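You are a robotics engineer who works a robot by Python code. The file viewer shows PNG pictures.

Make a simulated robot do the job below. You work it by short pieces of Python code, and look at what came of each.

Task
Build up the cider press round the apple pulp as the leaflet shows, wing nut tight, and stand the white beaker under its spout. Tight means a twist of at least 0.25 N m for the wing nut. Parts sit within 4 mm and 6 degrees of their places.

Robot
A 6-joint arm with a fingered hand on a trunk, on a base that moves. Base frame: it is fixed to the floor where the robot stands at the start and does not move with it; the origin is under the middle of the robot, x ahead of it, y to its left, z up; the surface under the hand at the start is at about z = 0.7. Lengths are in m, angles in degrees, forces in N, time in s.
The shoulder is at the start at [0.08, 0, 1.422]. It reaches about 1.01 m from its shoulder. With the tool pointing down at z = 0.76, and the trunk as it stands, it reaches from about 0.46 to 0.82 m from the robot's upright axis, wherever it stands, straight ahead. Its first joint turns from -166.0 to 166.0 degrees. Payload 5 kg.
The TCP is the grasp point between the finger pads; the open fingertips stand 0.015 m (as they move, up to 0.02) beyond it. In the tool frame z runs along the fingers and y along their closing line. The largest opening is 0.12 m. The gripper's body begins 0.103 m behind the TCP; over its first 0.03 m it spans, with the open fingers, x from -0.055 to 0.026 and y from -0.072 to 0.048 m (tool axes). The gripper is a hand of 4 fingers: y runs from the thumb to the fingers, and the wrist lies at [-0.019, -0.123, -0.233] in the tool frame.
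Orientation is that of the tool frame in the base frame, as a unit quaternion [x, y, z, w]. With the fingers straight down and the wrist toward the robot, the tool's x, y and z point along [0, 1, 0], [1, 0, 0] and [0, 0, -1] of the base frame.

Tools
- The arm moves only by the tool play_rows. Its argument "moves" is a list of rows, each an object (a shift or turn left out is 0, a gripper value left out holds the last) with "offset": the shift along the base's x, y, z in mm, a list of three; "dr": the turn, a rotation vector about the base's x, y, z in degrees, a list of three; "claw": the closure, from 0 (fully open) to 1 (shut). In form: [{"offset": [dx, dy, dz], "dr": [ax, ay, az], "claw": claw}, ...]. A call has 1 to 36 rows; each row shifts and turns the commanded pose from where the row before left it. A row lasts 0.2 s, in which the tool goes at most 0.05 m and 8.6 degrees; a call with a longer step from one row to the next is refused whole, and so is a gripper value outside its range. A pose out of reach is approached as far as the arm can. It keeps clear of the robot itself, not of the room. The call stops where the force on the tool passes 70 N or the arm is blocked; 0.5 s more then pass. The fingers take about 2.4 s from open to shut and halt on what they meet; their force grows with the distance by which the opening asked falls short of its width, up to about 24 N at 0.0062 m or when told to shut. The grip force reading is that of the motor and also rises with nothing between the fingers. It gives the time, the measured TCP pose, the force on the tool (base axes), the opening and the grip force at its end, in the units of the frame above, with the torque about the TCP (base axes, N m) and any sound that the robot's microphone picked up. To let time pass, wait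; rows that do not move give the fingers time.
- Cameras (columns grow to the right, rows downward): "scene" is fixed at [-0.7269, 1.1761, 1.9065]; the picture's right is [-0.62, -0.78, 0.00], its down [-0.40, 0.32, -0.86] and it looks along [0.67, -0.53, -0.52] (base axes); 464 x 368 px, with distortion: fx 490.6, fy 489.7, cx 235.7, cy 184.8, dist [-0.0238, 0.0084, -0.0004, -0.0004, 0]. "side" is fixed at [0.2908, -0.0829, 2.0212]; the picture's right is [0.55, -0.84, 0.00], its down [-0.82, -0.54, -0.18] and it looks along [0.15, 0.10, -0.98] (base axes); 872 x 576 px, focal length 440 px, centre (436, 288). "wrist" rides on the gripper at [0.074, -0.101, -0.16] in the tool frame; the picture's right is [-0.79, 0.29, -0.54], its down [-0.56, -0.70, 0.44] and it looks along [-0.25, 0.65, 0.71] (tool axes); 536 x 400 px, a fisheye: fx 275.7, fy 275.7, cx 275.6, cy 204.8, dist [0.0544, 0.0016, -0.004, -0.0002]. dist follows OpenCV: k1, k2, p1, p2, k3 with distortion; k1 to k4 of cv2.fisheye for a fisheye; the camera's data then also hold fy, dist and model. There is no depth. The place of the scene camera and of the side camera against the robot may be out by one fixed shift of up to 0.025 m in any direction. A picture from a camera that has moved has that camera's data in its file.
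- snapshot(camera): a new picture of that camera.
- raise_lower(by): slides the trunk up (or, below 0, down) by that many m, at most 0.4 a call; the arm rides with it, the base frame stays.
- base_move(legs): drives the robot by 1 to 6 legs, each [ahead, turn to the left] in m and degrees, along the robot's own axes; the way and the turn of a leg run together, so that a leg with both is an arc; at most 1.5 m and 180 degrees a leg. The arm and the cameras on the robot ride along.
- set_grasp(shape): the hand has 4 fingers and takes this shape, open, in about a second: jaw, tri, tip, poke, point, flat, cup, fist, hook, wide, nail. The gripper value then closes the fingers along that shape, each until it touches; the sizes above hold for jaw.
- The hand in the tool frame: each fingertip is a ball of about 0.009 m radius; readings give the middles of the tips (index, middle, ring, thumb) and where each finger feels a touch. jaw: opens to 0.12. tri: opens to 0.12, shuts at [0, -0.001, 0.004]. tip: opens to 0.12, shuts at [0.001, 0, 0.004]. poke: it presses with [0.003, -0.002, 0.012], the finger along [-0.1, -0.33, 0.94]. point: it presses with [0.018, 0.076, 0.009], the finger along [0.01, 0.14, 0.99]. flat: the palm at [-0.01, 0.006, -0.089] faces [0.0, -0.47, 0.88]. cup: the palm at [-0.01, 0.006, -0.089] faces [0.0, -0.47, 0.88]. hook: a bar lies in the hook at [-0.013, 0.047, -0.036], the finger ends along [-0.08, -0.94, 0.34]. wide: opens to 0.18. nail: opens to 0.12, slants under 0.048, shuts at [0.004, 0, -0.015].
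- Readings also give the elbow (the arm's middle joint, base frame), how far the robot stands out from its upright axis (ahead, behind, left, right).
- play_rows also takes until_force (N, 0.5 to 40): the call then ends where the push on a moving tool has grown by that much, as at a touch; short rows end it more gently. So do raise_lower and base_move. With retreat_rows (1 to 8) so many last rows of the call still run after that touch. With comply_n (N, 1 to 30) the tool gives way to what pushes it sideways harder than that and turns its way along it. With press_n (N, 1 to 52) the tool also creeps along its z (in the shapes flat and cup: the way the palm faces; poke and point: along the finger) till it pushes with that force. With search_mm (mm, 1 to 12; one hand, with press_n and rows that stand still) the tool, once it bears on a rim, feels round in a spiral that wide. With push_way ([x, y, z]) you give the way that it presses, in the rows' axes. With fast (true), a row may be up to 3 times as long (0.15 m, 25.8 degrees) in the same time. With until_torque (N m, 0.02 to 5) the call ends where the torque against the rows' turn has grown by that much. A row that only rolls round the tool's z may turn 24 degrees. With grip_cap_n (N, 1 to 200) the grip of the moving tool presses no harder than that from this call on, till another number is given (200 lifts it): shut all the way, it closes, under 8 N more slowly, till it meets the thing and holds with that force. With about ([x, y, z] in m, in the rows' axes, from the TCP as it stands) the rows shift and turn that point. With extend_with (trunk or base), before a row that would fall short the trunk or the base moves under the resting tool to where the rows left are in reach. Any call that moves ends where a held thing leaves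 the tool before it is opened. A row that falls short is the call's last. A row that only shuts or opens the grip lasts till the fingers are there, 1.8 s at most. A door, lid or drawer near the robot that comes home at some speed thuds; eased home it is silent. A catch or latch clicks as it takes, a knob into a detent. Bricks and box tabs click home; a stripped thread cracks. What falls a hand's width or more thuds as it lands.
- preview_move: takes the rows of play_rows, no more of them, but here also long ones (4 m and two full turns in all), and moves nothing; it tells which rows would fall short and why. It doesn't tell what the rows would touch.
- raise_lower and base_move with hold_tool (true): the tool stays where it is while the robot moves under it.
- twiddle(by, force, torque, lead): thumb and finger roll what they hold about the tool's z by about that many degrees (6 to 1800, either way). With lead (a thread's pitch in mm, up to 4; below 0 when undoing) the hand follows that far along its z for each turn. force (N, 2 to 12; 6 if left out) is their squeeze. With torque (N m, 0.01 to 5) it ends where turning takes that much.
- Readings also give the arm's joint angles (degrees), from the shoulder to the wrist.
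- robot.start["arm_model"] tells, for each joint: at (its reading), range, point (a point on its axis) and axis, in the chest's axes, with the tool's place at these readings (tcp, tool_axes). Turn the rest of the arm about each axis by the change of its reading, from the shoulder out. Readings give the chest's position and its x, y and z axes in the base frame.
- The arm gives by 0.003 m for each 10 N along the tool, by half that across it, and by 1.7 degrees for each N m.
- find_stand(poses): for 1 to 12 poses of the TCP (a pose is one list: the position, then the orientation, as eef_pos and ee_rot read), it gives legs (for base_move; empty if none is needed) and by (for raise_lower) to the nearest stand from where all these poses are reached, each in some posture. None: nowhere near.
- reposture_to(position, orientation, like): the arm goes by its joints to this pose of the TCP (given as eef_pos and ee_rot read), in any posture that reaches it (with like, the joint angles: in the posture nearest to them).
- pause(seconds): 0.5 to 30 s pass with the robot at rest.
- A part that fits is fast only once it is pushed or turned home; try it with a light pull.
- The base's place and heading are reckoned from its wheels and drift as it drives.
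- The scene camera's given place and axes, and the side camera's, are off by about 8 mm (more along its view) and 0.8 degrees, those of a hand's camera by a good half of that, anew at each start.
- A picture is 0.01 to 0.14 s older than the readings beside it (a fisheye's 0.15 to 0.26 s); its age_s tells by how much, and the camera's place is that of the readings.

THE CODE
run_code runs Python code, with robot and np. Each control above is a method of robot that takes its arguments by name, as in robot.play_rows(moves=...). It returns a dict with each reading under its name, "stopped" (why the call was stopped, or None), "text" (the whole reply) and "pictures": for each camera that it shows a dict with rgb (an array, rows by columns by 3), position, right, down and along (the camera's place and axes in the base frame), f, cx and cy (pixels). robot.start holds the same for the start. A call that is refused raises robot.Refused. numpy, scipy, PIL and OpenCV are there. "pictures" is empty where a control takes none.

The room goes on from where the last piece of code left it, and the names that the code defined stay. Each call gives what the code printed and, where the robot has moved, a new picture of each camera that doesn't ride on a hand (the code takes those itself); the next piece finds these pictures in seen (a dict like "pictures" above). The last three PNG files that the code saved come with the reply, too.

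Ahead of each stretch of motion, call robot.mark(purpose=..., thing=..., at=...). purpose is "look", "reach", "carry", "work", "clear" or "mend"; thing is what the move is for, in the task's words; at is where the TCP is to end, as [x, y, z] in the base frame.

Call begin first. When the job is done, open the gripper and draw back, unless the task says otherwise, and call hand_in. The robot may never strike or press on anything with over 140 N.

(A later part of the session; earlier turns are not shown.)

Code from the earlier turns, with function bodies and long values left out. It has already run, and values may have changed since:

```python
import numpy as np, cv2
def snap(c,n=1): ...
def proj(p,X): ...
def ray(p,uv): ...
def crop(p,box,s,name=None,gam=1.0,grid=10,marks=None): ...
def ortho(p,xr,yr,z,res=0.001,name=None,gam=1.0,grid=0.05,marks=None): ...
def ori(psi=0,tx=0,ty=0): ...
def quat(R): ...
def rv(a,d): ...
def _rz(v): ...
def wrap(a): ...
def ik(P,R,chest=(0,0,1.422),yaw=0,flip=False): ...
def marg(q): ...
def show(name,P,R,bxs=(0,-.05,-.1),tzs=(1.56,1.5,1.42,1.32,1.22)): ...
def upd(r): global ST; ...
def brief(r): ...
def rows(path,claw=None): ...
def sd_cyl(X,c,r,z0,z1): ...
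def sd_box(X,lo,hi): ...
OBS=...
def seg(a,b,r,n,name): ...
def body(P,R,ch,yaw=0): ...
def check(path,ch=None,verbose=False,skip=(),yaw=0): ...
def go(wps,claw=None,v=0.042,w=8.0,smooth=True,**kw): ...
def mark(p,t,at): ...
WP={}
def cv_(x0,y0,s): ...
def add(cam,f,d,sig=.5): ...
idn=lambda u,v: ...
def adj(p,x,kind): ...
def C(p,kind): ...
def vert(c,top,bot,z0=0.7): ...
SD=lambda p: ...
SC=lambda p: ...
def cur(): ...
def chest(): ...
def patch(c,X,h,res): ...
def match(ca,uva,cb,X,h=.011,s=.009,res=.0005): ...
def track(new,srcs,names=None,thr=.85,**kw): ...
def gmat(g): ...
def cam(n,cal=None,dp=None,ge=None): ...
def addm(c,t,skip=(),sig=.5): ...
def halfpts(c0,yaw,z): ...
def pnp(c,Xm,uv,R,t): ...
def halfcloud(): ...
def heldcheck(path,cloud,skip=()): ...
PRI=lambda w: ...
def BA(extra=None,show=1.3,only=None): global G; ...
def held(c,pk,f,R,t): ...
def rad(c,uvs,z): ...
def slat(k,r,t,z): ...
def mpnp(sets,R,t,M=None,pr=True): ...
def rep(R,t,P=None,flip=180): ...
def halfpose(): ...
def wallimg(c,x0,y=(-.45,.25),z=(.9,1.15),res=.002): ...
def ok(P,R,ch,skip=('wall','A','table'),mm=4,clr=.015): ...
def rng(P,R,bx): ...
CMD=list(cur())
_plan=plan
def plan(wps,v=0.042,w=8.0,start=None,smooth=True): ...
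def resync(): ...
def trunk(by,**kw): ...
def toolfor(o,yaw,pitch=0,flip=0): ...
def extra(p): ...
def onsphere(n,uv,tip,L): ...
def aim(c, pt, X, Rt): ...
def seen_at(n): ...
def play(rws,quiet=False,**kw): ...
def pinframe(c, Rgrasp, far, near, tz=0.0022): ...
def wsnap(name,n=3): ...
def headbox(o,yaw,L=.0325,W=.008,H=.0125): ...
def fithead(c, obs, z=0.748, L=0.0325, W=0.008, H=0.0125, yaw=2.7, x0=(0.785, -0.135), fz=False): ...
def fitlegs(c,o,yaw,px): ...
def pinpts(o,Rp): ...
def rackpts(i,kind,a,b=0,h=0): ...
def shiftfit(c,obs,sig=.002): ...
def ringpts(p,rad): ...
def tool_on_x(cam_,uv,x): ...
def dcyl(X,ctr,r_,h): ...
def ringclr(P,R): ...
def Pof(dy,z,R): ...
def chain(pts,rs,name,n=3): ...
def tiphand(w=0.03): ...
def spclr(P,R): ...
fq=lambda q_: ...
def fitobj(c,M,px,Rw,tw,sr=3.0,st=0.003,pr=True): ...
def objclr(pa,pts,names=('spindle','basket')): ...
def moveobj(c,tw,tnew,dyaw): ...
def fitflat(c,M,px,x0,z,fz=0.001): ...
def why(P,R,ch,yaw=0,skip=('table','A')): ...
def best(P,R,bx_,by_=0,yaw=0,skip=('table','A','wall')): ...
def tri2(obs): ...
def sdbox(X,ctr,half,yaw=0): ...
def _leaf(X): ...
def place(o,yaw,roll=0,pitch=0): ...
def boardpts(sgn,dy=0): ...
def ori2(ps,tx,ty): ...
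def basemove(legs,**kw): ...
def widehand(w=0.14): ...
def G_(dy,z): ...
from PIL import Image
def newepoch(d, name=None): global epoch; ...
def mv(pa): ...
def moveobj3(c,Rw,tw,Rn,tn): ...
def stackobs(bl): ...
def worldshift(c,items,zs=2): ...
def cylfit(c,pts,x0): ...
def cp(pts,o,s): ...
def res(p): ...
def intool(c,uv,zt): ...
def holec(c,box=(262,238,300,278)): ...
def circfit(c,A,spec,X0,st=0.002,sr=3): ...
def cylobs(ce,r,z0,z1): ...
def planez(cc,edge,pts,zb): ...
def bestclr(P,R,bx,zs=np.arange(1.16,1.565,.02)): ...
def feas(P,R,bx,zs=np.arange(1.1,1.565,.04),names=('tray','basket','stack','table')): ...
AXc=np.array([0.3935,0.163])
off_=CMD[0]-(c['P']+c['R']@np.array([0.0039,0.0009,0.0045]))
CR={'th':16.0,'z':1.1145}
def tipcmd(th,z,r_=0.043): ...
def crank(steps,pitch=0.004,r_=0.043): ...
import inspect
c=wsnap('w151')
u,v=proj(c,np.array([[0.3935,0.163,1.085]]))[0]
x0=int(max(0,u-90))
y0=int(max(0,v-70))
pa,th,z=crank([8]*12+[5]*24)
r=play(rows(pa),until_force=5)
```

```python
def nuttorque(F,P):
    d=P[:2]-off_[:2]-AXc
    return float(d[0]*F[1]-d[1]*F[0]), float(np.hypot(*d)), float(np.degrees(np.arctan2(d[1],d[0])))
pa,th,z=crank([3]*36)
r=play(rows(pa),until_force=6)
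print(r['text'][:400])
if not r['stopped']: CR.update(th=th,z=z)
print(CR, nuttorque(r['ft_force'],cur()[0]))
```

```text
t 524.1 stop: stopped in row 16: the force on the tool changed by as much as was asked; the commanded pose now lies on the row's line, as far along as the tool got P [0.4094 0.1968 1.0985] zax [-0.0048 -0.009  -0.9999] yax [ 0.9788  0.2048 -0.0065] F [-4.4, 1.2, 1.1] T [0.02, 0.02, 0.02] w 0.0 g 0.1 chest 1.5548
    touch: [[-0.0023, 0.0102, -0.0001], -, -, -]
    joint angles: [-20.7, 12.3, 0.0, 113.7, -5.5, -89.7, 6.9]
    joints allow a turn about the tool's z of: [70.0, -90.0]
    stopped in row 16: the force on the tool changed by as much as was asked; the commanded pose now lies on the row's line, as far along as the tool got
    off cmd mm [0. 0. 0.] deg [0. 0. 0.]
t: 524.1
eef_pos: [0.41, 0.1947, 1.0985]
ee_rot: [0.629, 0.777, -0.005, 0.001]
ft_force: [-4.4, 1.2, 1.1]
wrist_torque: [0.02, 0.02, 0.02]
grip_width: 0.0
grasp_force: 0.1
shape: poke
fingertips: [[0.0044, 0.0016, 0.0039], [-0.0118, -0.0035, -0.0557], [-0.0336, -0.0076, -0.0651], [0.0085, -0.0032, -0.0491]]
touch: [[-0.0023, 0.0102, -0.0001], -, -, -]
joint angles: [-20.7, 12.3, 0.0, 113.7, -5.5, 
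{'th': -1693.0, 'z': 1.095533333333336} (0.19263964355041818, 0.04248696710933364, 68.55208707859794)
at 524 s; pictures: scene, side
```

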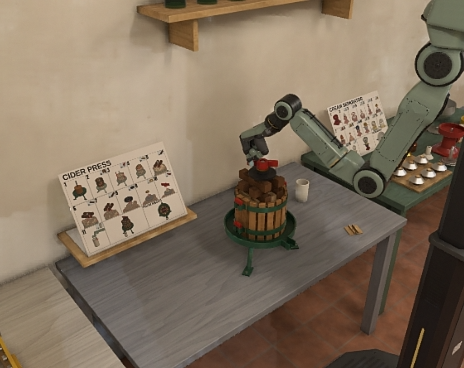

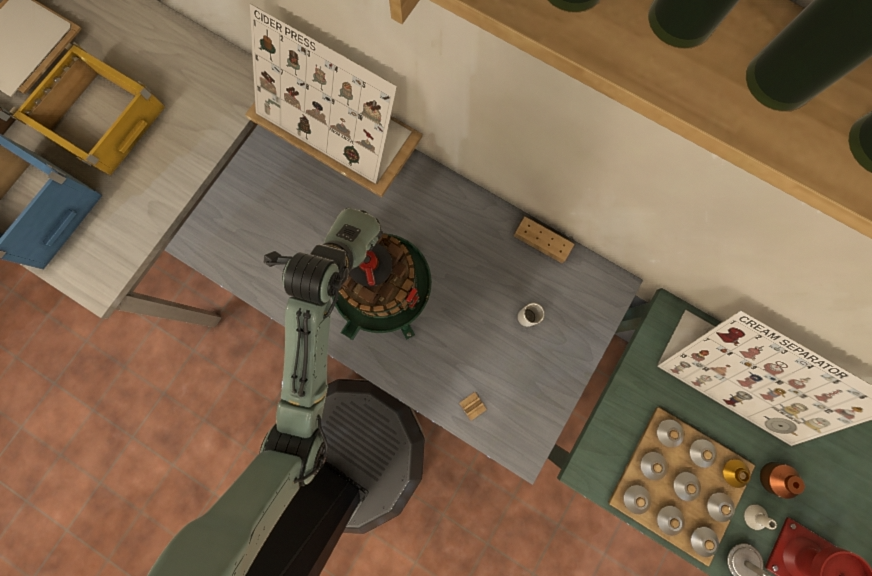

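```python
def sync_cr():
    P=CMD[0]; d=P[:2]-off_[:2]-AXc
    th=np.degrees(np.arctan2(d[1],d[0])); CR['th']=float(th+360*round((CR['th']-th)/360)); CR['z']=float(P[2]-off_[2])
sync_cr(); print(CR)
pa,th,z=crank([1.5]*30+[0,0,0],pitch=0.004)
r=play(rows(pa),until_force=5.5)
print(r['text'][:200])
if not r['stopped']: CR.update(th=th,z=z)
else: sync_cr()
print(CR, nuttorque(r['ft_force'],cur()[0]))
r=upd(robot.pause(seconds=0.5)); print(r['ft_force'],r['wrist_torque'],r.get('touch'),r['fingertips'][0],nuttorque(r['ft_force'],cur()[0]), r.get('sound'))
c=wsnap('w152')
u,v=proj(c,np.array([[0.3935,0.163,1.085]]))[0]; print(u,v)
x0=int(max(0,u-90)); y0=int(max(0,v-70))
crop(c,(x0,y0,x0+180,y0+140),6,'a.png',gam=0.7,grid=10)
```

```text
{'th': -1731.4479129214021, 'z': 1.0936610167560226}
t 526.6 stop: stopped in row 10: the force on the tool changed by as much as was asked; the commanded pose now lies on the row's line, as far along as the tool got P [0.4135 0.1965 1.0978] zax [-0.0076 -0.0093 -0.9999] yax [ 0.9776  0.2103 -0.0093] F [-6.6, 3.3, 0.6] T [-0.06, -0.02, 0.0] w 0.0 g 0.0 chest 1.5548
    touch: [[-0.0029, 0.0105, -0.0008], -, -, -]
    joint angles: [-20.3, 12.9, 0.0, 112.6, -4.9, -89.5, 6.3]
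    joints allow a turn about the tool's z of: [70.0, -90.0]
    stopped in row 10: the force on the tool changed by as much as was asked; the commanded pose now lies on the row's line, as far along as the tool got
    off cmd mm [0. 0. 0.] deg [0. 0. 0.]
t: 526.6
eef_pos: [0.4141, 0.1945, 1.0978]
ee_rot: [0.627, 0.779, -0.006, 0.0]
ft_force: [-6.6, 3.3, 0.6]
wrist_torque: [-0.06, -0.02, 0.0]
grip_width: 0.0
grasp_force: 0.0
shape: poke
fingertips: [[0
{'th': -1736.5295397076047, 'z': 1.0929610167560226} (0.32437745277660085, 0.043959404490404155, 63.47046029239523)
[-5.9, 2.9, 0.4] [0.01, 0.01, 0.02] [[-0.0039, 0.0091, 0.0037], None, None, None] [0.0036, 0.0023, 0.0037] (0.28871912487925905, 0.043917070955822986, 63.879112753807014) None
286.78292938016534 312.88016989499397
at 527 s; pictures: scene, side, a.png
```

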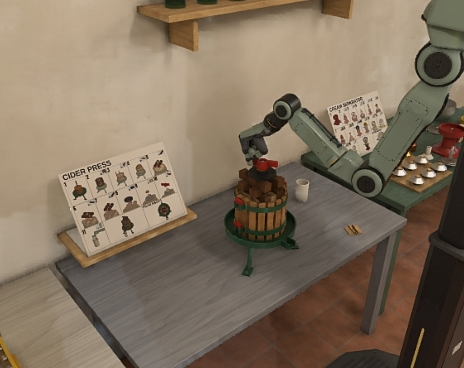

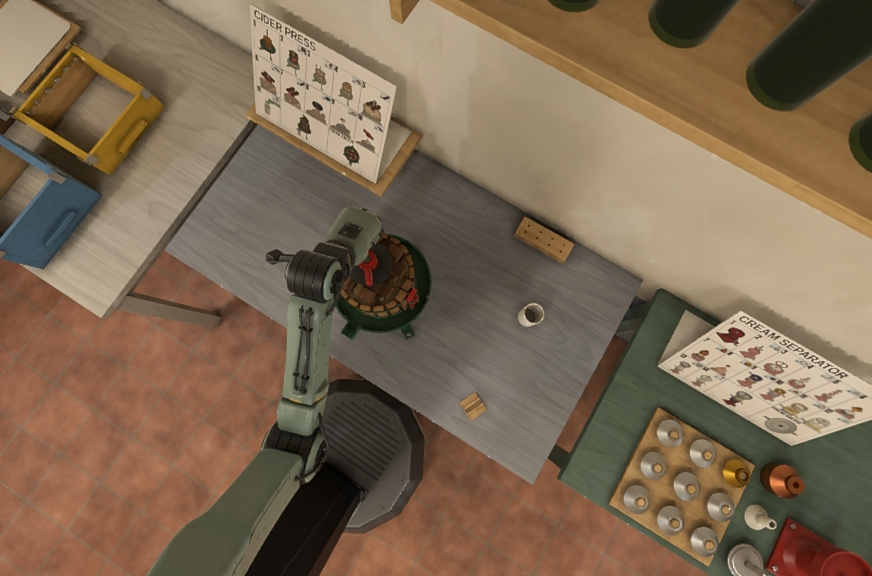

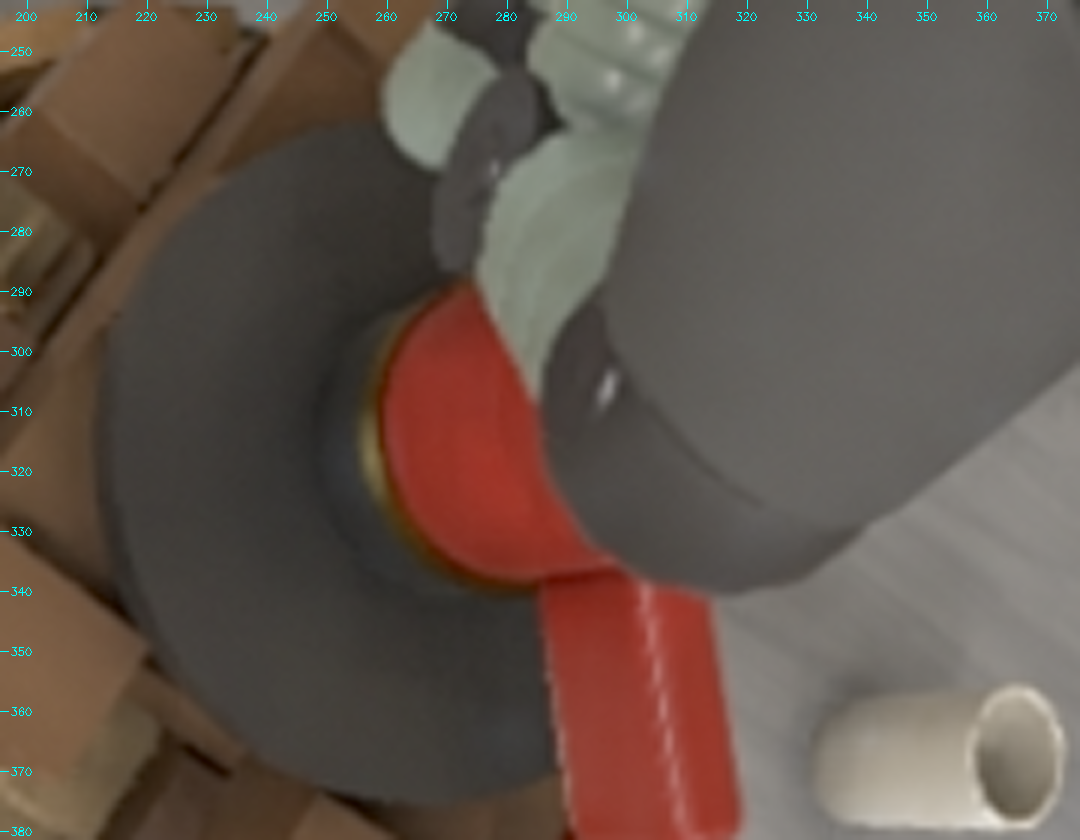

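```python
pa,th,z=crank([1.5]*7+[0,0,0],pitch=0.004)
r=play(rows(pa),until_force=7.5)
print(r['text'][:700])
if not r['stopped']: CR.update(th=th,z=z)
else: sync_cr()
print(CR, nuttorque(r['ft_force'],cur()[0]))
c2=wsnap('w153')
crop(c2,(x0,y0,x0+180,y0+140),6,'a.png',gam=0.7,grid=10)
```

```text
t 529.6 stop: None P [0.418  0.1938 1.0967] zax [-0.0107 -0.0068 -0.9999] yax [ 0.977   0.2131 -0.0119] F [-9.6, 7.9, -0.7] T [0.0, 0.01, 0.09] w 0.0 g 0.0 chest 1.5539
    mean force: [-9.77, 7.93, 0.11]
    touch: [[-0.0022, 0.0075, 0.0016], -, -, -]
    joint angles: [-19.5, 13.5, 0.0, 111.7, -4.3, -89.2, 5.7]
    joints allow a turn about the tool's z of: [70.0, -90.0]
    off cmd mm [-1.8  2.3 -1. ] deg [0.1 0.2 0.2]
t: 529.6
eef_pos: [0.4186, 0.1918, 1.0967]
ee_rot: [0.626, 0.78, -0.006, -0.002]
ft_force: [-9.6, 7.9, -0.7]
mean force: [-9.77, 7.93, 0.11]
wrist_torque: [0.0, 0.01, 0.09]
grip_width: 0.0
grasp_force: 0.0
shape: poke
fingertips: [[0.0034, -0.0012, 0.0022], [-0.0118, -0.0035, -0.0557], [-0.0336, -0.0076, -0.0651], [0.0085, -0.0032, -0.0491]]
touch: [[-0.0022, 0.0075, 0.0016], -, -, -]
joint angles: [-19.5, 13.5, 0.0, 111.7, -4.3, -89.2, 5.7]
elbow: [0.0262, 0.0451, 1.1665]
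joints allow a turn about the tool's z of: [70.0, -90.0]
trunk travel left (down, up): [-0.833, 0.007]
robot x, y, heading: [-0.1809, 0.0021, 0.1]
stands out: [0.656, 0.296, 0.338, 0.338]
chest position: [-0.182, 0.0043, 1
{'th': -1747.0295397076047, 'z': 1.0928443500893552} (0.5420979076174399, 0.043848785651605104, 56.619330818798566)
at 530 s; pictures: scene, side, a.png
```

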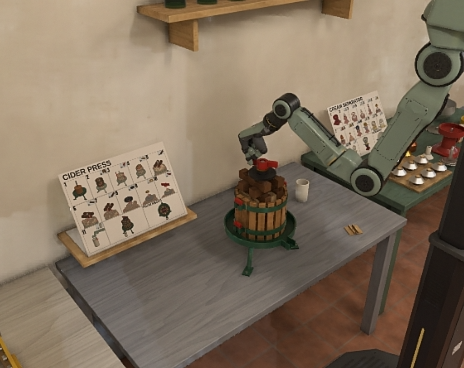

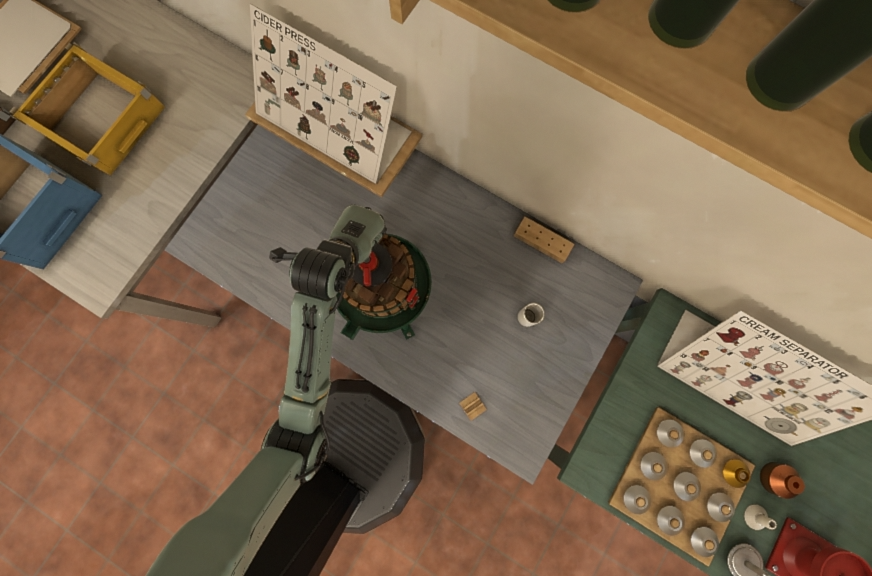

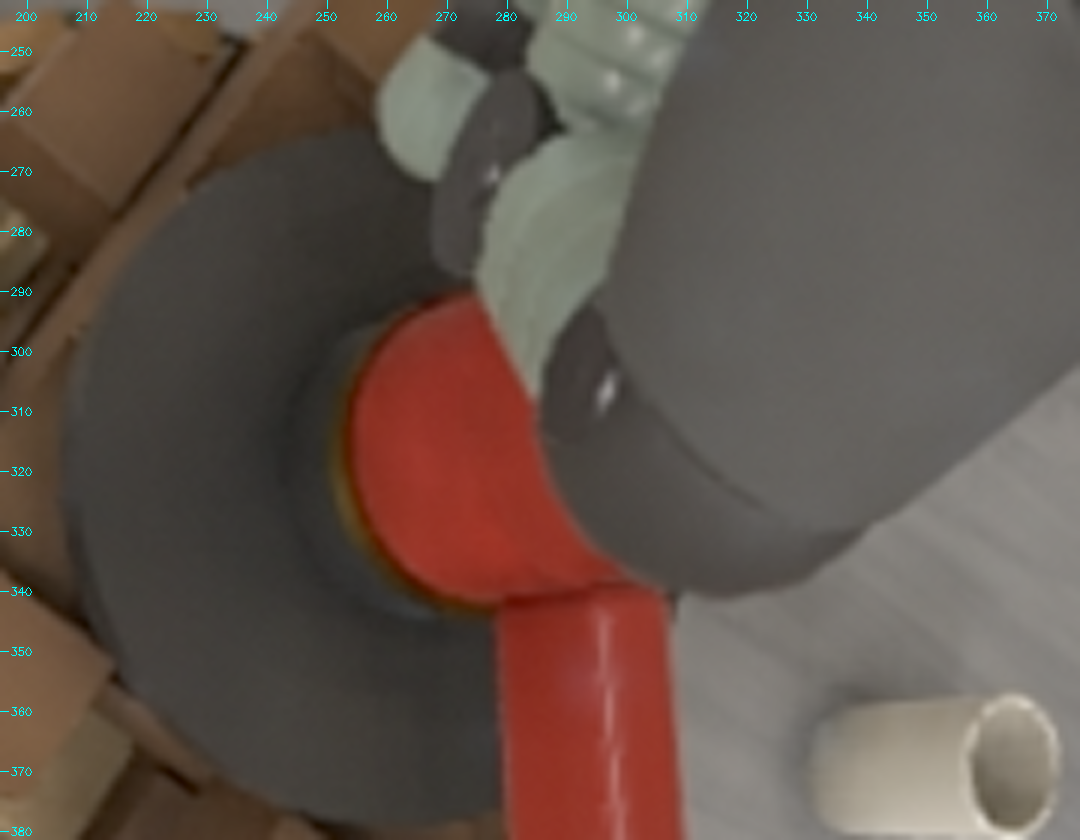

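```python
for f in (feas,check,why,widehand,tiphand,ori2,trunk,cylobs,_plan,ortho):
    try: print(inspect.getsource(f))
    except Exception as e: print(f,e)
print(OBS.keys() if hasattr(OBS,'keys') else OBS)
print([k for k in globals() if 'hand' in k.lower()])
Image.fromarray(c2['rgb']).resize((1072,800),Image.BICUBIC).save('b.png')
```

```text
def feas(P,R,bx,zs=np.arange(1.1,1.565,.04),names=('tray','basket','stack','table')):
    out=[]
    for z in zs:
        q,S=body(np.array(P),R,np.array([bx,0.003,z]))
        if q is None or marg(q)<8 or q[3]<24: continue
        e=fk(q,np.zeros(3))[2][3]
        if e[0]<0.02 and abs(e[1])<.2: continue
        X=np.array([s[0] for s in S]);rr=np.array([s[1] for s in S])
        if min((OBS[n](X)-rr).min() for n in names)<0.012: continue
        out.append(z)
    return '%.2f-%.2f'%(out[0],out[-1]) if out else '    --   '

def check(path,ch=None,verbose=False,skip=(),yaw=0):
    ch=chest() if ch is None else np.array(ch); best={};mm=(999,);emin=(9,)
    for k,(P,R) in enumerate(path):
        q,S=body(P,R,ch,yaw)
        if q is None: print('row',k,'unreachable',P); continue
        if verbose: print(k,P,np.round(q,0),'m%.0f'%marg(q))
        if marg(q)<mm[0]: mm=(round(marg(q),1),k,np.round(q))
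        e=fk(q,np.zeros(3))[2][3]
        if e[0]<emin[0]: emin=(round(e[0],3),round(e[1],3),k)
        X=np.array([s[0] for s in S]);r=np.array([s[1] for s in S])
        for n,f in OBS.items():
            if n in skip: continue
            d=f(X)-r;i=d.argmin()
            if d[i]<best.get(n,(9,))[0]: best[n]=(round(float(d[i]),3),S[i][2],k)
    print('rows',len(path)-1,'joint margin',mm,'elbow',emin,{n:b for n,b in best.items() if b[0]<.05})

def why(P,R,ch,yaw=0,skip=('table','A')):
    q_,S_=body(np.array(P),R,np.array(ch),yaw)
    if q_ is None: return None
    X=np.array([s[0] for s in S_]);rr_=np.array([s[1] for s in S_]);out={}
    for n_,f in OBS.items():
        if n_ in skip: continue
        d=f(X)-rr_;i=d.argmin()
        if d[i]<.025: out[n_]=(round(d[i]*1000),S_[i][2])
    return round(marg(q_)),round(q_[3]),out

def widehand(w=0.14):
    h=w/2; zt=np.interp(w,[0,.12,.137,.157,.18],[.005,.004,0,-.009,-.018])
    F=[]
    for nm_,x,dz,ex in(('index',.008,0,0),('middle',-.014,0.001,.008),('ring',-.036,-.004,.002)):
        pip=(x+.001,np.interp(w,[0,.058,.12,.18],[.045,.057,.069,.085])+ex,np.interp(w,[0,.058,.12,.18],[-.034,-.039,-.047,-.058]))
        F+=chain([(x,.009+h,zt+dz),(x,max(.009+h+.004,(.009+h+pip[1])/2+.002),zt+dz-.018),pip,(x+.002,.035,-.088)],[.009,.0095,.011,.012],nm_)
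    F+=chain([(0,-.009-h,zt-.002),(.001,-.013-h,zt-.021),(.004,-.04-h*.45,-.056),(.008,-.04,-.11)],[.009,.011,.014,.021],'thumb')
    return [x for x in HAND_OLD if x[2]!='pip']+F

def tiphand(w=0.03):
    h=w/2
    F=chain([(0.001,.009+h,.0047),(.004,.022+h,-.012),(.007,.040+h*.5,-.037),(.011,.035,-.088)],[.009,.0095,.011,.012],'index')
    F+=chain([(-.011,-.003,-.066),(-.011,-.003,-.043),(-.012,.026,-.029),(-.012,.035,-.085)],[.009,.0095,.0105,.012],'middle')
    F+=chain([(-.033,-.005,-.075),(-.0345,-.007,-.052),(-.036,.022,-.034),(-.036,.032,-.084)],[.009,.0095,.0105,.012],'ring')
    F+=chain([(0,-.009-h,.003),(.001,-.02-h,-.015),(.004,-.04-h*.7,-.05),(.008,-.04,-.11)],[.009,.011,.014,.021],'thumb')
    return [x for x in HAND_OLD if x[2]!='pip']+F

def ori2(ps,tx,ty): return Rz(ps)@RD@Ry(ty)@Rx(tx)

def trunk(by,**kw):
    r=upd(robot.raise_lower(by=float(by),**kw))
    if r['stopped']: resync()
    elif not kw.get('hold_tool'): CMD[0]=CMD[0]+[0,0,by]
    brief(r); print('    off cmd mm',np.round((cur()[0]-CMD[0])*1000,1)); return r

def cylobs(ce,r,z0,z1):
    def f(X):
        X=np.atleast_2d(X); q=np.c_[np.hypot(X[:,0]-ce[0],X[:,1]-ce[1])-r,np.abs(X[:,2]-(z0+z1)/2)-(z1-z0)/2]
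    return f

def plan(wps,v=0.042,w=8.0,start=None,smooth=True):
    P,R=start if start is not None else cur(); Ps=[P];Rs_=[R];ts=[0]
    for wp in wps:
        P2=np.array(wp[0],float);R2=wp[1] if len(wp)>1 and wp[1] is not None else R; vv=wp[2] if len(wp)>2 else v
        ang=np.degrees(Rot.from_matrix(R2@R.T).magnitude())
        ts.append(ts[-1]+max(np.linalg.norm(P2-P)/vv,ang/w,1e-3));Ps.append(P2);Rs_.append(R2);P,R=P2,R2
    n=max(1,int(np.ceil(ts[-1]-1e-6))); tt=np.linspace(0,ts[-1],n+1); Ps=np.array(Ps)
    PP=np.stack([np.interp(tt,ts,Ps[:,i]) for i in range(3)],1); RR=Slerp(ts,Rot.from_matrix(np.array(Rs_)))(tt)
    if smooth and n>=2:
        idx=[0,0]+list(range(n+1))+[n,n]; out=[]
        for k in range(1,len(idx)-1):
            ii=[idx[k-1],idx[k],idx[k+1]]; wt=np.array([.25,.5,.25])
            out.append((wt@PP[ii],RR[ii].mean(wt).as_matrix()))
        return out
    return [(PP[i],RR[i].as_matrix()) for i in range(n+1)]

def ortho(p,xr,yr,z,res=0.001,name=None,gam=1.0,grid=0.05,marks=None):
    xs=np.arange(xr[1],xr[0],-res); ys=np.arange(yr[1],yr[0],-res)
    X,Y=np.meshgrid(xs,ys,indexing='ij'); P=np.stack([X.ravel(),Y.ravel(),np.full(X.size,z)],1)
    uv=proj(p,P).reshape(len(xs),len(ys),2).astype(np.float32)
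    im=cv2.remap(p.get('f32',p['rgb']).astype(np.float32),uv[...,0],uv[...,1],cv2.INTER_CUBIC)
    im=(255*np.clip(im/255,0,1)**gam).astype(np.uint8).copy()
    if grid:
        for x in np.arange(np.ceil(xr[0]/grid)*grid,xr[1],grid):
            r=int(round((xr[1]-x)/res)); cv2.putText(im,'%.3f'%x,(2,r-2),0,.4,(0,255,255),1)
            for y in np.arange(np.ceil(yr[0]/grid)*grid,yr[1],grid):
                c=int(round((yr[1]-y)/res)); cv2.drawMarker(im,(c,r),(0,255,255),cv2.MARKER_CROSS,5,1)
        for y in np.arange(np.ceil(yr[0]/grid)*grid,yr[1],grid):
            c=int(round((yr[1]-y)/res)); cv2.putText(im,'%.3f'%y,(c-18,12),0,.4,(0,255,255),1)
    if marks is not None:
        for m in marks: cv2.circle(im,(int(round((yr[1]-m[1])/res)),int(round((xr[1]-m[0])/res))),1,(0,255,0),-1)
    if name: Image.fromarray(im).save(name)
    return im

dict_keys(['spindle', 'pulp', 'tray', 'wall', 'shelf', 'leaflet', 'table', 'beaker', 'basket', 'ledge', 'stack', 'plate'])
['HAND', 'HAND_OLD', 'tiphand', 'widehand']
at 530 s; pictures: b.png
```

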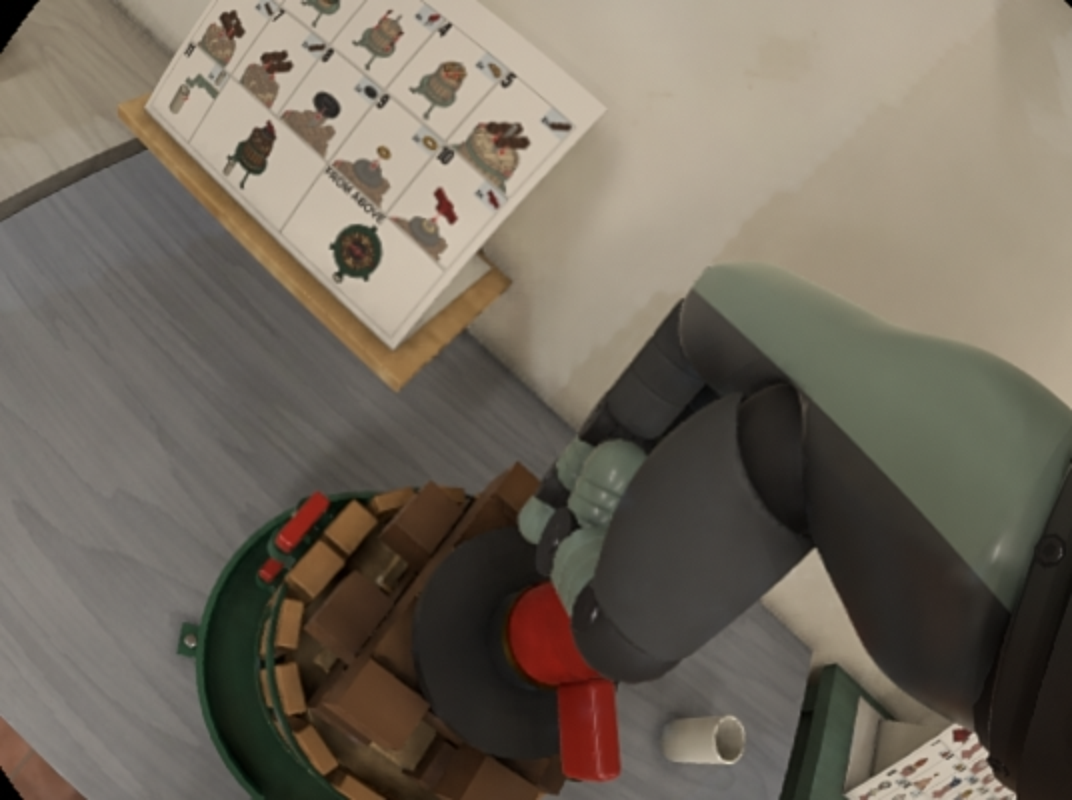

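```python
c=seen_at('w152')
# where on the leaflet is the 'from above' drawing? triangulate from two pictures
def tri(obs):
    A=np.zeros((3,3));b=np.zeros(3)
    for cc,uv in obs:
        d=ray(cc,np.array([uv],float))[0]; d/=np.linalg.norm(d); M=np.eye(3)-np.outer(d,d); A+=M; b+=M@cc['position']
    return np.linalg.solve(A,b)
sd=SD(snap('side',3))
LF=tri([(seen_at('w153'),(178,126)),(sd,(351,155))]); print(LF)
out=[]
for k in WP:
    cc=seen_at(k)
    for nm,X in (('leaf',LF),('spout',np.array([0.235,0.155,0.82]))):
        u,v=proj(cc,X)[0]; d=np.linalg.norm(X-cc['position'])
        if 10<u<526 and 10<v<390 and (X-cc['position'])@cc['along']>0: out.append((nm,round(d,3),k,round(u),round(v),np.round(cc['position'],2)))
for nm in('leaf','spout'):
    for o in sorted([o for o in out if o[0]==nm],key=lambda o:o[1])[:14]: print(o)
```

```text
[0.6402 0.4255 0.8736]
('leaf', np.float64(0.306), 'w98', 313, 32, array([0.63, 0.12, 0.91]))
('leaf', np.float64(0.333), 'w97', 306, 39, array([0.64, 0.1 , 0.93]))
('leaf', np.float64(0.355), 'w58', 332, 23, array([0.29, 0.48, 0.9 ]))
('leaf', np.float64(0.361), 'w54', 288, 13, array([0.29, 0.46, 0.96]))
('leaf', np.float64(0.397), 'w19', 122, 57, array([0.42, 0.24, 1.15]))
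('leaf', np.float64(0.401), 'w20', 123, 54, array([0.41, 0.24, 1.15]))
('leaf', np.float64(0.407), 'w18', 99, 105, array([0.46, 0.24, 1.19]))
('leaf', np.float64(0.411), 'w141', 408, 44, array([0.53, 0.03, 0.89]))
('leaf', np.float64(0.411), 'w142', 416, 37, array([0.53, 0.03, 0.88]))
('leaf', np.float64(0.412), 'w143', 405, 46, array([0.53, 0.03, 0.9 ]))
('leaf', np.float64(0.416), 'w140', 388, 59, array([0.52, 0.03, 0.93]))
('leaf', np.float64(0.438), 'w0', 46, 251, array([0.58, 0.28, 1.28]))
('leaf', np.float64(0.439), 'w64', 208, 80, array([0.29, 0.37, 1.13]))
('leaf', np.float64(0.439), 'w96', 174, 22, array([0.29, 0.32, 1.11]))
('spout', np.float64(0.295), 'w11', 169, 380, array([0.16, 0.21, 1.1 ]))
('spout', np.float64(0.302), 'w85', 78, 194, array([0.22, 0.05, 1.1 ]))
('spout', np.float64(0.313), 'w48', 28, 362, array([0.29, 0.15, 1.13]))
('spout', np.float64(0.315), 'w84', 73, 199, array([0.22, 0.06, 1.12]))
('spout', np.float64(0.316), 'w10', 177, 357, array([0.13, 0.22, 1.11]))
('spout', np.float64(0.336), 'w83', 67, 203, array([0.22, 0.06, 1.14]))
('spout', np.float64(0.344), 'w82', 79, 215, array([0.2 , 0.05, 1.15]))
('spout', np.float64(0.348), 'w47', 29, 357, array([0.29, 0.15, 1.16]))
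('spout', np.float64(0.371), 'w107', 385, 74, array([ 0.14, -0.2 ,  0.88]))
('spout', np.float64(0.373), 'w102', 142, 388, array([0.23, 0.16, 1.19]))
('spout', np.float64(0.373), 'w103', 142, 388, array([0.23, 0.16, 1.19]))
('spout', np.float64(0.374), 'w76', 68, 228, array([0.38, 0.06, 1.15]))
('spout', np.float64(0.376), 'w77', 71, 223, array([0.38, 0.06, 1.15]))
('spout', np.float64(0.379), 'w12', 128, 350, array([0.17, 0.17, 1.19]))
at 530 s; pictures: none, as the robot has not moved
```

```python
ims=[]
for k in ('w98','w97','w58','w19','w18','w64'):
    cc=seen_at(k); u,v=proj(cc,LF)[0]; x0=int(np.clip(u-35,0,536-70)); y0=int(np.clip(v-30,0,400-70))
    ims.append(crop(cc,(x0,y0,x0+70,y0+70),6,None,gam=0.9,grid=0))
Image.fromarray(np.vstack([np.hstack(ims[:3]),np.hstack(ims[3:])])).save('a.png')
ims=[]
for k in ('w11','w85','w84','w10','w107','w76'):
    cc=seen_at(k); u,v=proj(cc,[0.235,0.155,0.82])[0]; x0=int(np.clip(u-50,0,536-100)); y0=int(np.clip(v-50,0,400-100))
    ims.append(crop(cc,(x0,y0,x0+100,y0+100),4,None,gam=0.6,grid=20,marks=[[0.225,0.155,0.81]]))
Image.fromarray(np.vstack([np.hstack(ims[:3]),np.hstack(ims[3:])])).save('b.png')
```

```text
at 530 s; pictures: a.png, b.png
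```

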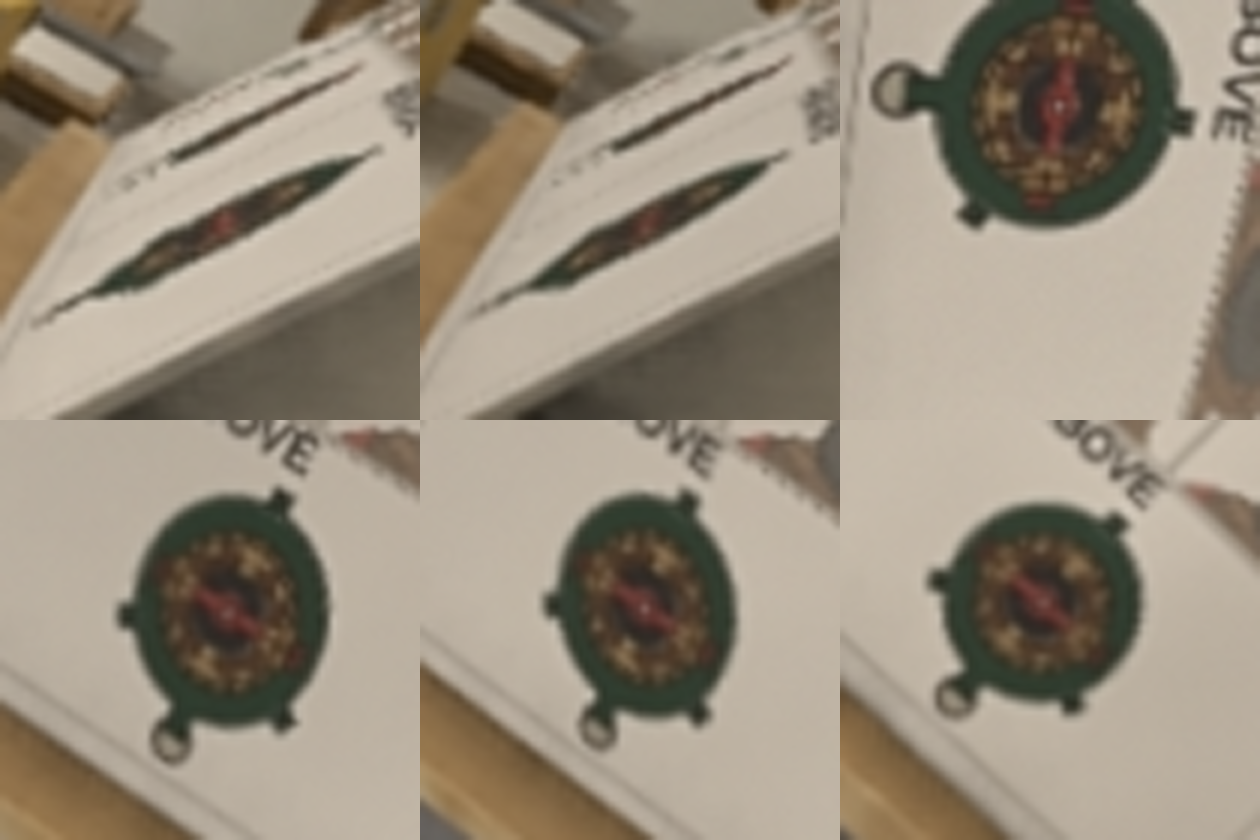

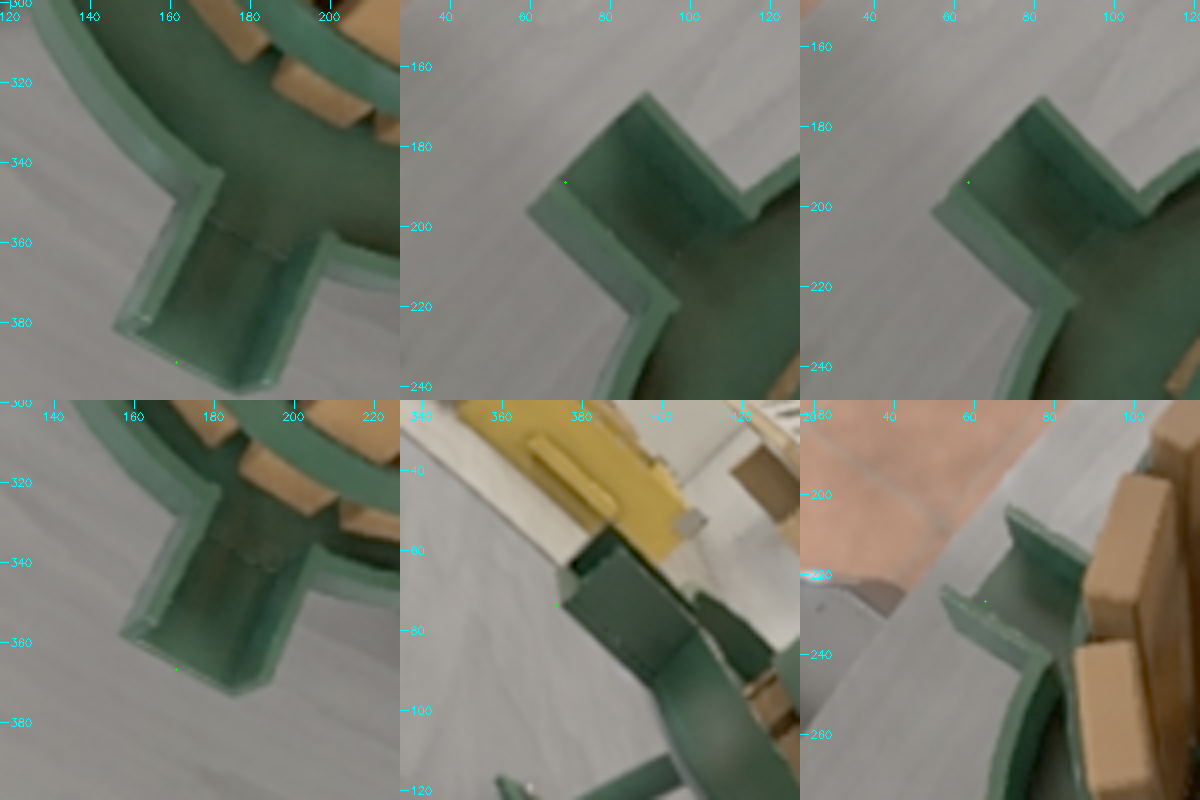

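```python
cc=seen_at('w58'); u,v=proj(cc,LF)[0]; print(u,v)
crop(cc,(295,0,365,45),16,'a.png',gam=0.9,grid=5)
cc=seen_at('w64'); u,v=proj(cc,LF)[0]; print(u,v)
crop(cc,(182,58,230,106),18,'b.png',gam=0.9,grid=5)
```

```text
331.919694848114 23.268277357302424
207.50276292476826 80.27998195350696
at 530 s; pictures: a.png, b.png
```

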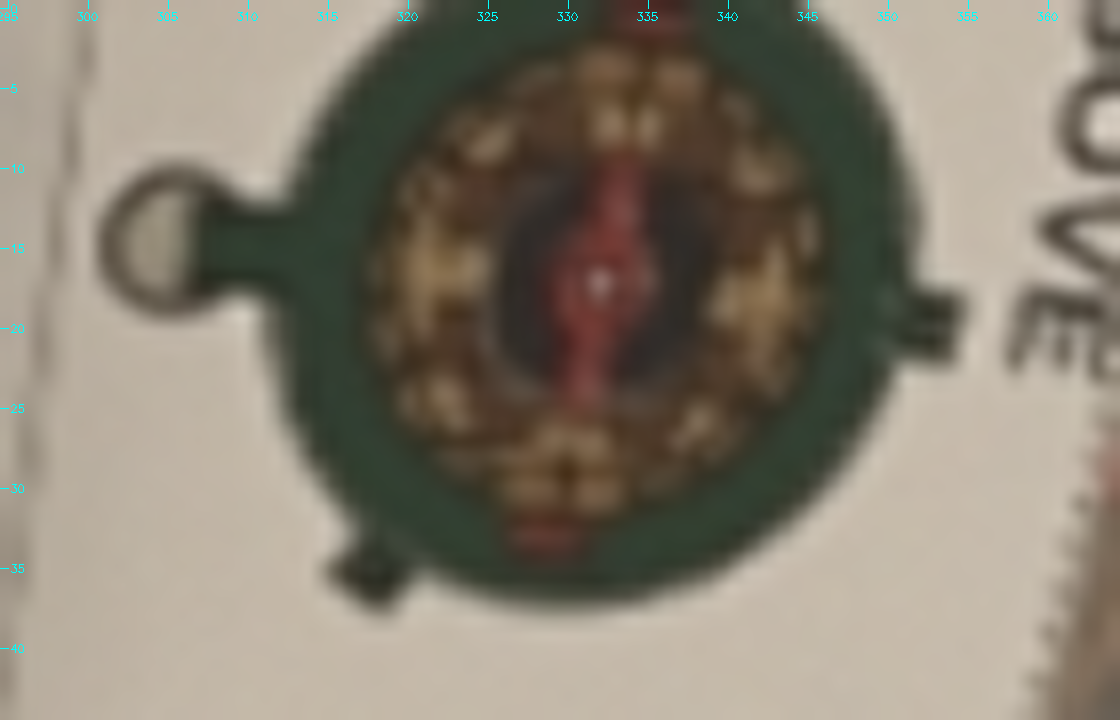

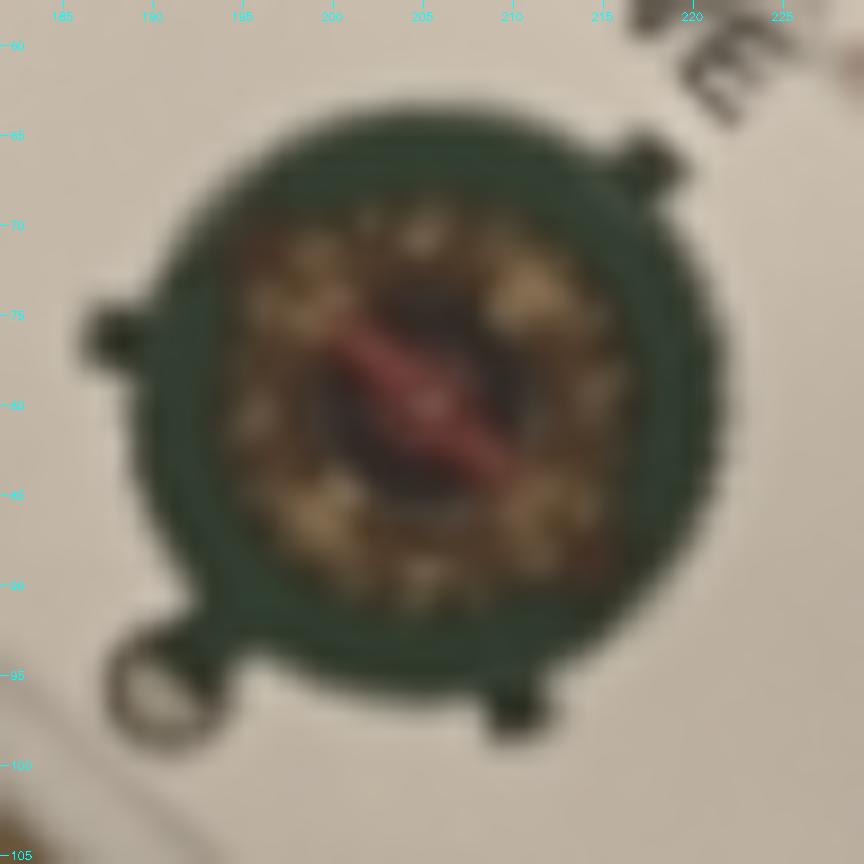

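```python
def bx_(k):
    cc=seen_at(k); u,v=proj(cc,[0.235,0.155,0.82])[0]; return cc,int(np.clip(u-50,0,536-100)),int(np.clip(v-50,0,400-100))
ims=[]
for k in ('w85','w10','w107','w76'):
    cc,x0,y0=bx_(k); print(k,x0+15,y0+15)
    ims.append(crop(cc,(x0+15,y0+15,x0+85,y0+85),8,None,gam=0.55,grid=10))
Image.fromarray(np.vstack([np.hstack(ims[:2]),np.hstack(ims[2:])])).save('a.png')
```

```text
w85 43 159
w10 142 315
w107 350 38
w76 32 192
at 530 s; pictures: a.png
```

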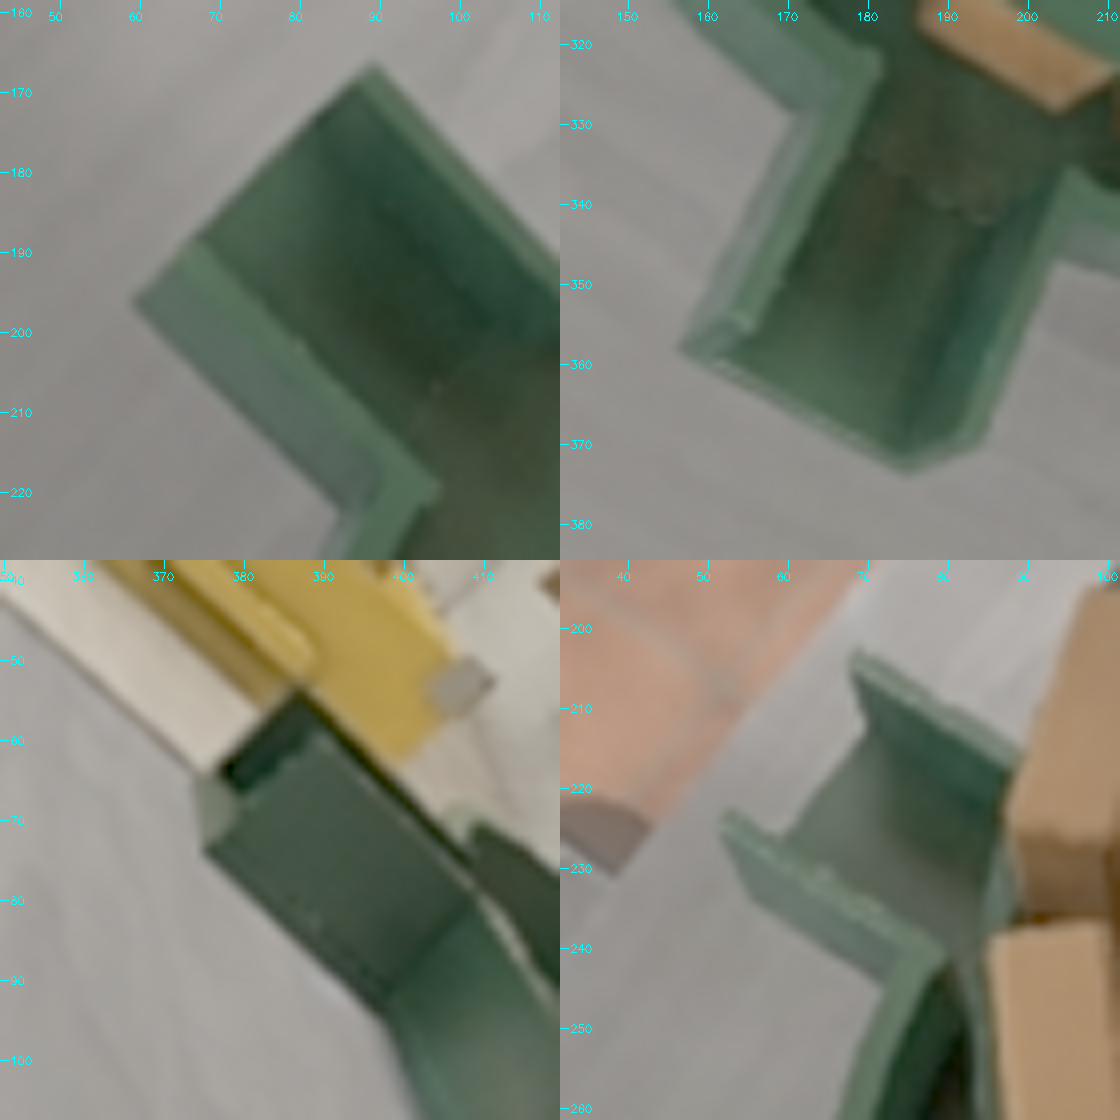

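```python
O={'w85':(43,159),'w10':(142,315),'w107':(350,38),'w76':(32,192)}
SPO={'Rb':{'w85':(132,300),'w10':(348,476),'w107':(203,290),'w76':(185,333)},'Rt':{'w85':(180,252),'w10':(425,443),'w107':(310,175),'w76':(158,268)},
'Lb':{'w10':(118,347),'w107':(192,220)},'Lt':{'w85':(375,62),'w10':(170,318),'w107':(300,125),'w76':(298,85)}}
for n,d in SPO.items():
    obs=[(seen_at(k),cp([uv],O[k],8)[0]) for k,uv in d.items()]; X=tri(obs)
    print(n,X,[np.round(proj(cc,X)[0]-uv,1) for cc,uv in obs])
out=[]
X=np.array([0.559,-0.236,0.76])
for k in WP:
    cc=seen_at(k); u,v=proj(cc,X)[0]; d=np.linalg.norm(X-cc['position'])
    if 25<u<511 and 25<v<375 and (X-cc['position'])@cc['along']>0: out.append((round(d,3),k,round(u),round(v),np.round(cc['position'],2)))
for o in sorted(out,key=lambda o:o[0])[:25]: print(o)
```

```text
Rb [0.2233 0.1403 0.8149] [array([-0.1,  0.8]), array([-1.7,  0.2]), array([1. , 0.1]), array([-0.7,  0.3])]
Rt [0.2235 0.1402 0.8391] [array([-0.3,  1.7]), array([-3. ,  0.8]), array([2.1, 0.8]), array([-1.2, -0.5])]
Lb [0.2223 0.1739 0.8151] [array([-0.9,  1.1]), array([1.1, 0.5])]
Lt [0.2226 0.1749 0.8392] [array([-0.3,  0.9]), array([-1.8, -0.5]), array([ 0.7, -0.2]), array([-0.8,  0.5])]
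(np.float64(0.121), 'w111', 128, 347, array([ 0.57, -0.23,  0.88]))
(np.float64(0.184), 'w110', 124, 344, array([ 0.57, -0.23,  0.94]))
(np.float64(0.287), 'w4', 130, 346, array([ 0.57, -0.25,  1.05]))
(np.float64(0.288), 'w115', 447, 269, array([ 0.76, -0.08,  0.89]))
(np.float64(0.299), 'w6', 123, 340, array([ 0.57, -0.25,  1.06]))
(np.float64(0.316), 'w114', 409, 285, array([ 0.76, -0.07,  0.94]))
(np.float64(0.377), 'w94', 278, 29, array([ 0.2 , -0.26,  0.89]))
(np.float64(0.386), 'w92', 261, 41, array([ 0.21, -0.25,  0.92]))
(np.float64(0.387), 'w3', 140, 233, array([ 0.61, -0.1 ,  1.12]))
(np.float64(0.397), 'w2', 178, 234, array([ 0.66, -0.1 ,  1.12]))
(np.float64(0.403), 'w87', 481, 197, array([ 0.26, -0.01,  0.9 ]))
(np.float64(0.404), 'w88', 481, 197, array([ 0.26, -0.01,  0.9 ]))
(np.float64(0.419), 'w89', 457, 214, array([ 0.26, -0.01,  0.94]))
(np.float64(0.423), 'w81', 81, 358, array([ 0.71, -0.27,  1.15]))
(np.float64(0.434), 'w86', 440, 227, array([ 0.26, -0.01,  0.98]))
(np.float64(0.441), 'w134', 474, 259, array([ 0.14, -0.3 ,  0.88]))
(np.float64(0.443), 'w135', 473, 262, array([ 0.14, -0.3 ,  0.88]))
(np.float64(0.443), 'w136', 471, 262, array([ 0.14, -0.3 ,  0.88]))
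(np.float64(0.449), 'w133', 466, 266, array([ 0.14, -0.31,  0.89]))
(np.float64(0.453), 'w132', 444, 278, array([ 0.14, -0.31,  0.93]))
(np.float64(0.472), 'w41', 452, 262, array([0.3 , 0.01, 1.07]))
(np.float64(0.484), 'w39', 474, 259, array([0.3 , 0.04, 1.06]))
(np.float64(0.484), 'w40', 474, 259, array([0.3 , 0.04, 1.06]))
(np.float64(0.495), 'w36', 448, 268, array([0.3 , 0.01, 1.1 ]))
(np.float64(0.495), 'w37', 448, 268, array([0.3 , 0.01, 1.1 ]))
at 530 s; pictures: none, as the robot has not moved
```

```python
def bkmarks(ce=(0.559,-0.236),rt=0.03,rb=0.03,zt=0.795,n=24):
    a=np.linspace(0,2*np.pi,n,endpoint=False)
    return np.r_[np.c_[ce[0]+rt*np.cos(a),ce[1]+rt*np.sin(a),np.full(n,zt)],np.c_[ce[0]+rb*np.cos(a),ce[1]+rb*np.sin(a),np.full(n,0.70)]]
ims=[];OB={}
for k,h in (('w110',70),('w115',70),('w94',56),('w87',56),('w134',56),('w153',40)):
    cc=seen_at(k); u,v=proj(cc,[0.559,-0.236,0.755])[0]; x0=int(np.clip(u-h,0,536-2*h)); y0=int(np.clip(v-h,0,400-2*h)); s=560/(2*h); OB[k]=((x0,y0),s)
    ims.append(crop(cc,(x0,y0,x0+2*h,y0+2*h),s,None,gam=1.0,grid=20,marks=bkmarks()))
Image.fromarray(np.vstack([np.hstack(ims[:2]),np.hstack(ims[2:4])])).save('a.png')
Image.fromarray(np.hstack(ims[4:])).save('b.png'); print(OB)
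```

```text
{'w110': ((53, 260), 4.0), 'w115': ((372, 201), 4.0), 'w94': ((218, 0), 5.0), 'w87': ((421, 142), 5.0), 'w134': ((415, 204), 5.0), 'w153': ((313, 320), 7.0)}
at 530 s; pictures: a.png, b.png
```

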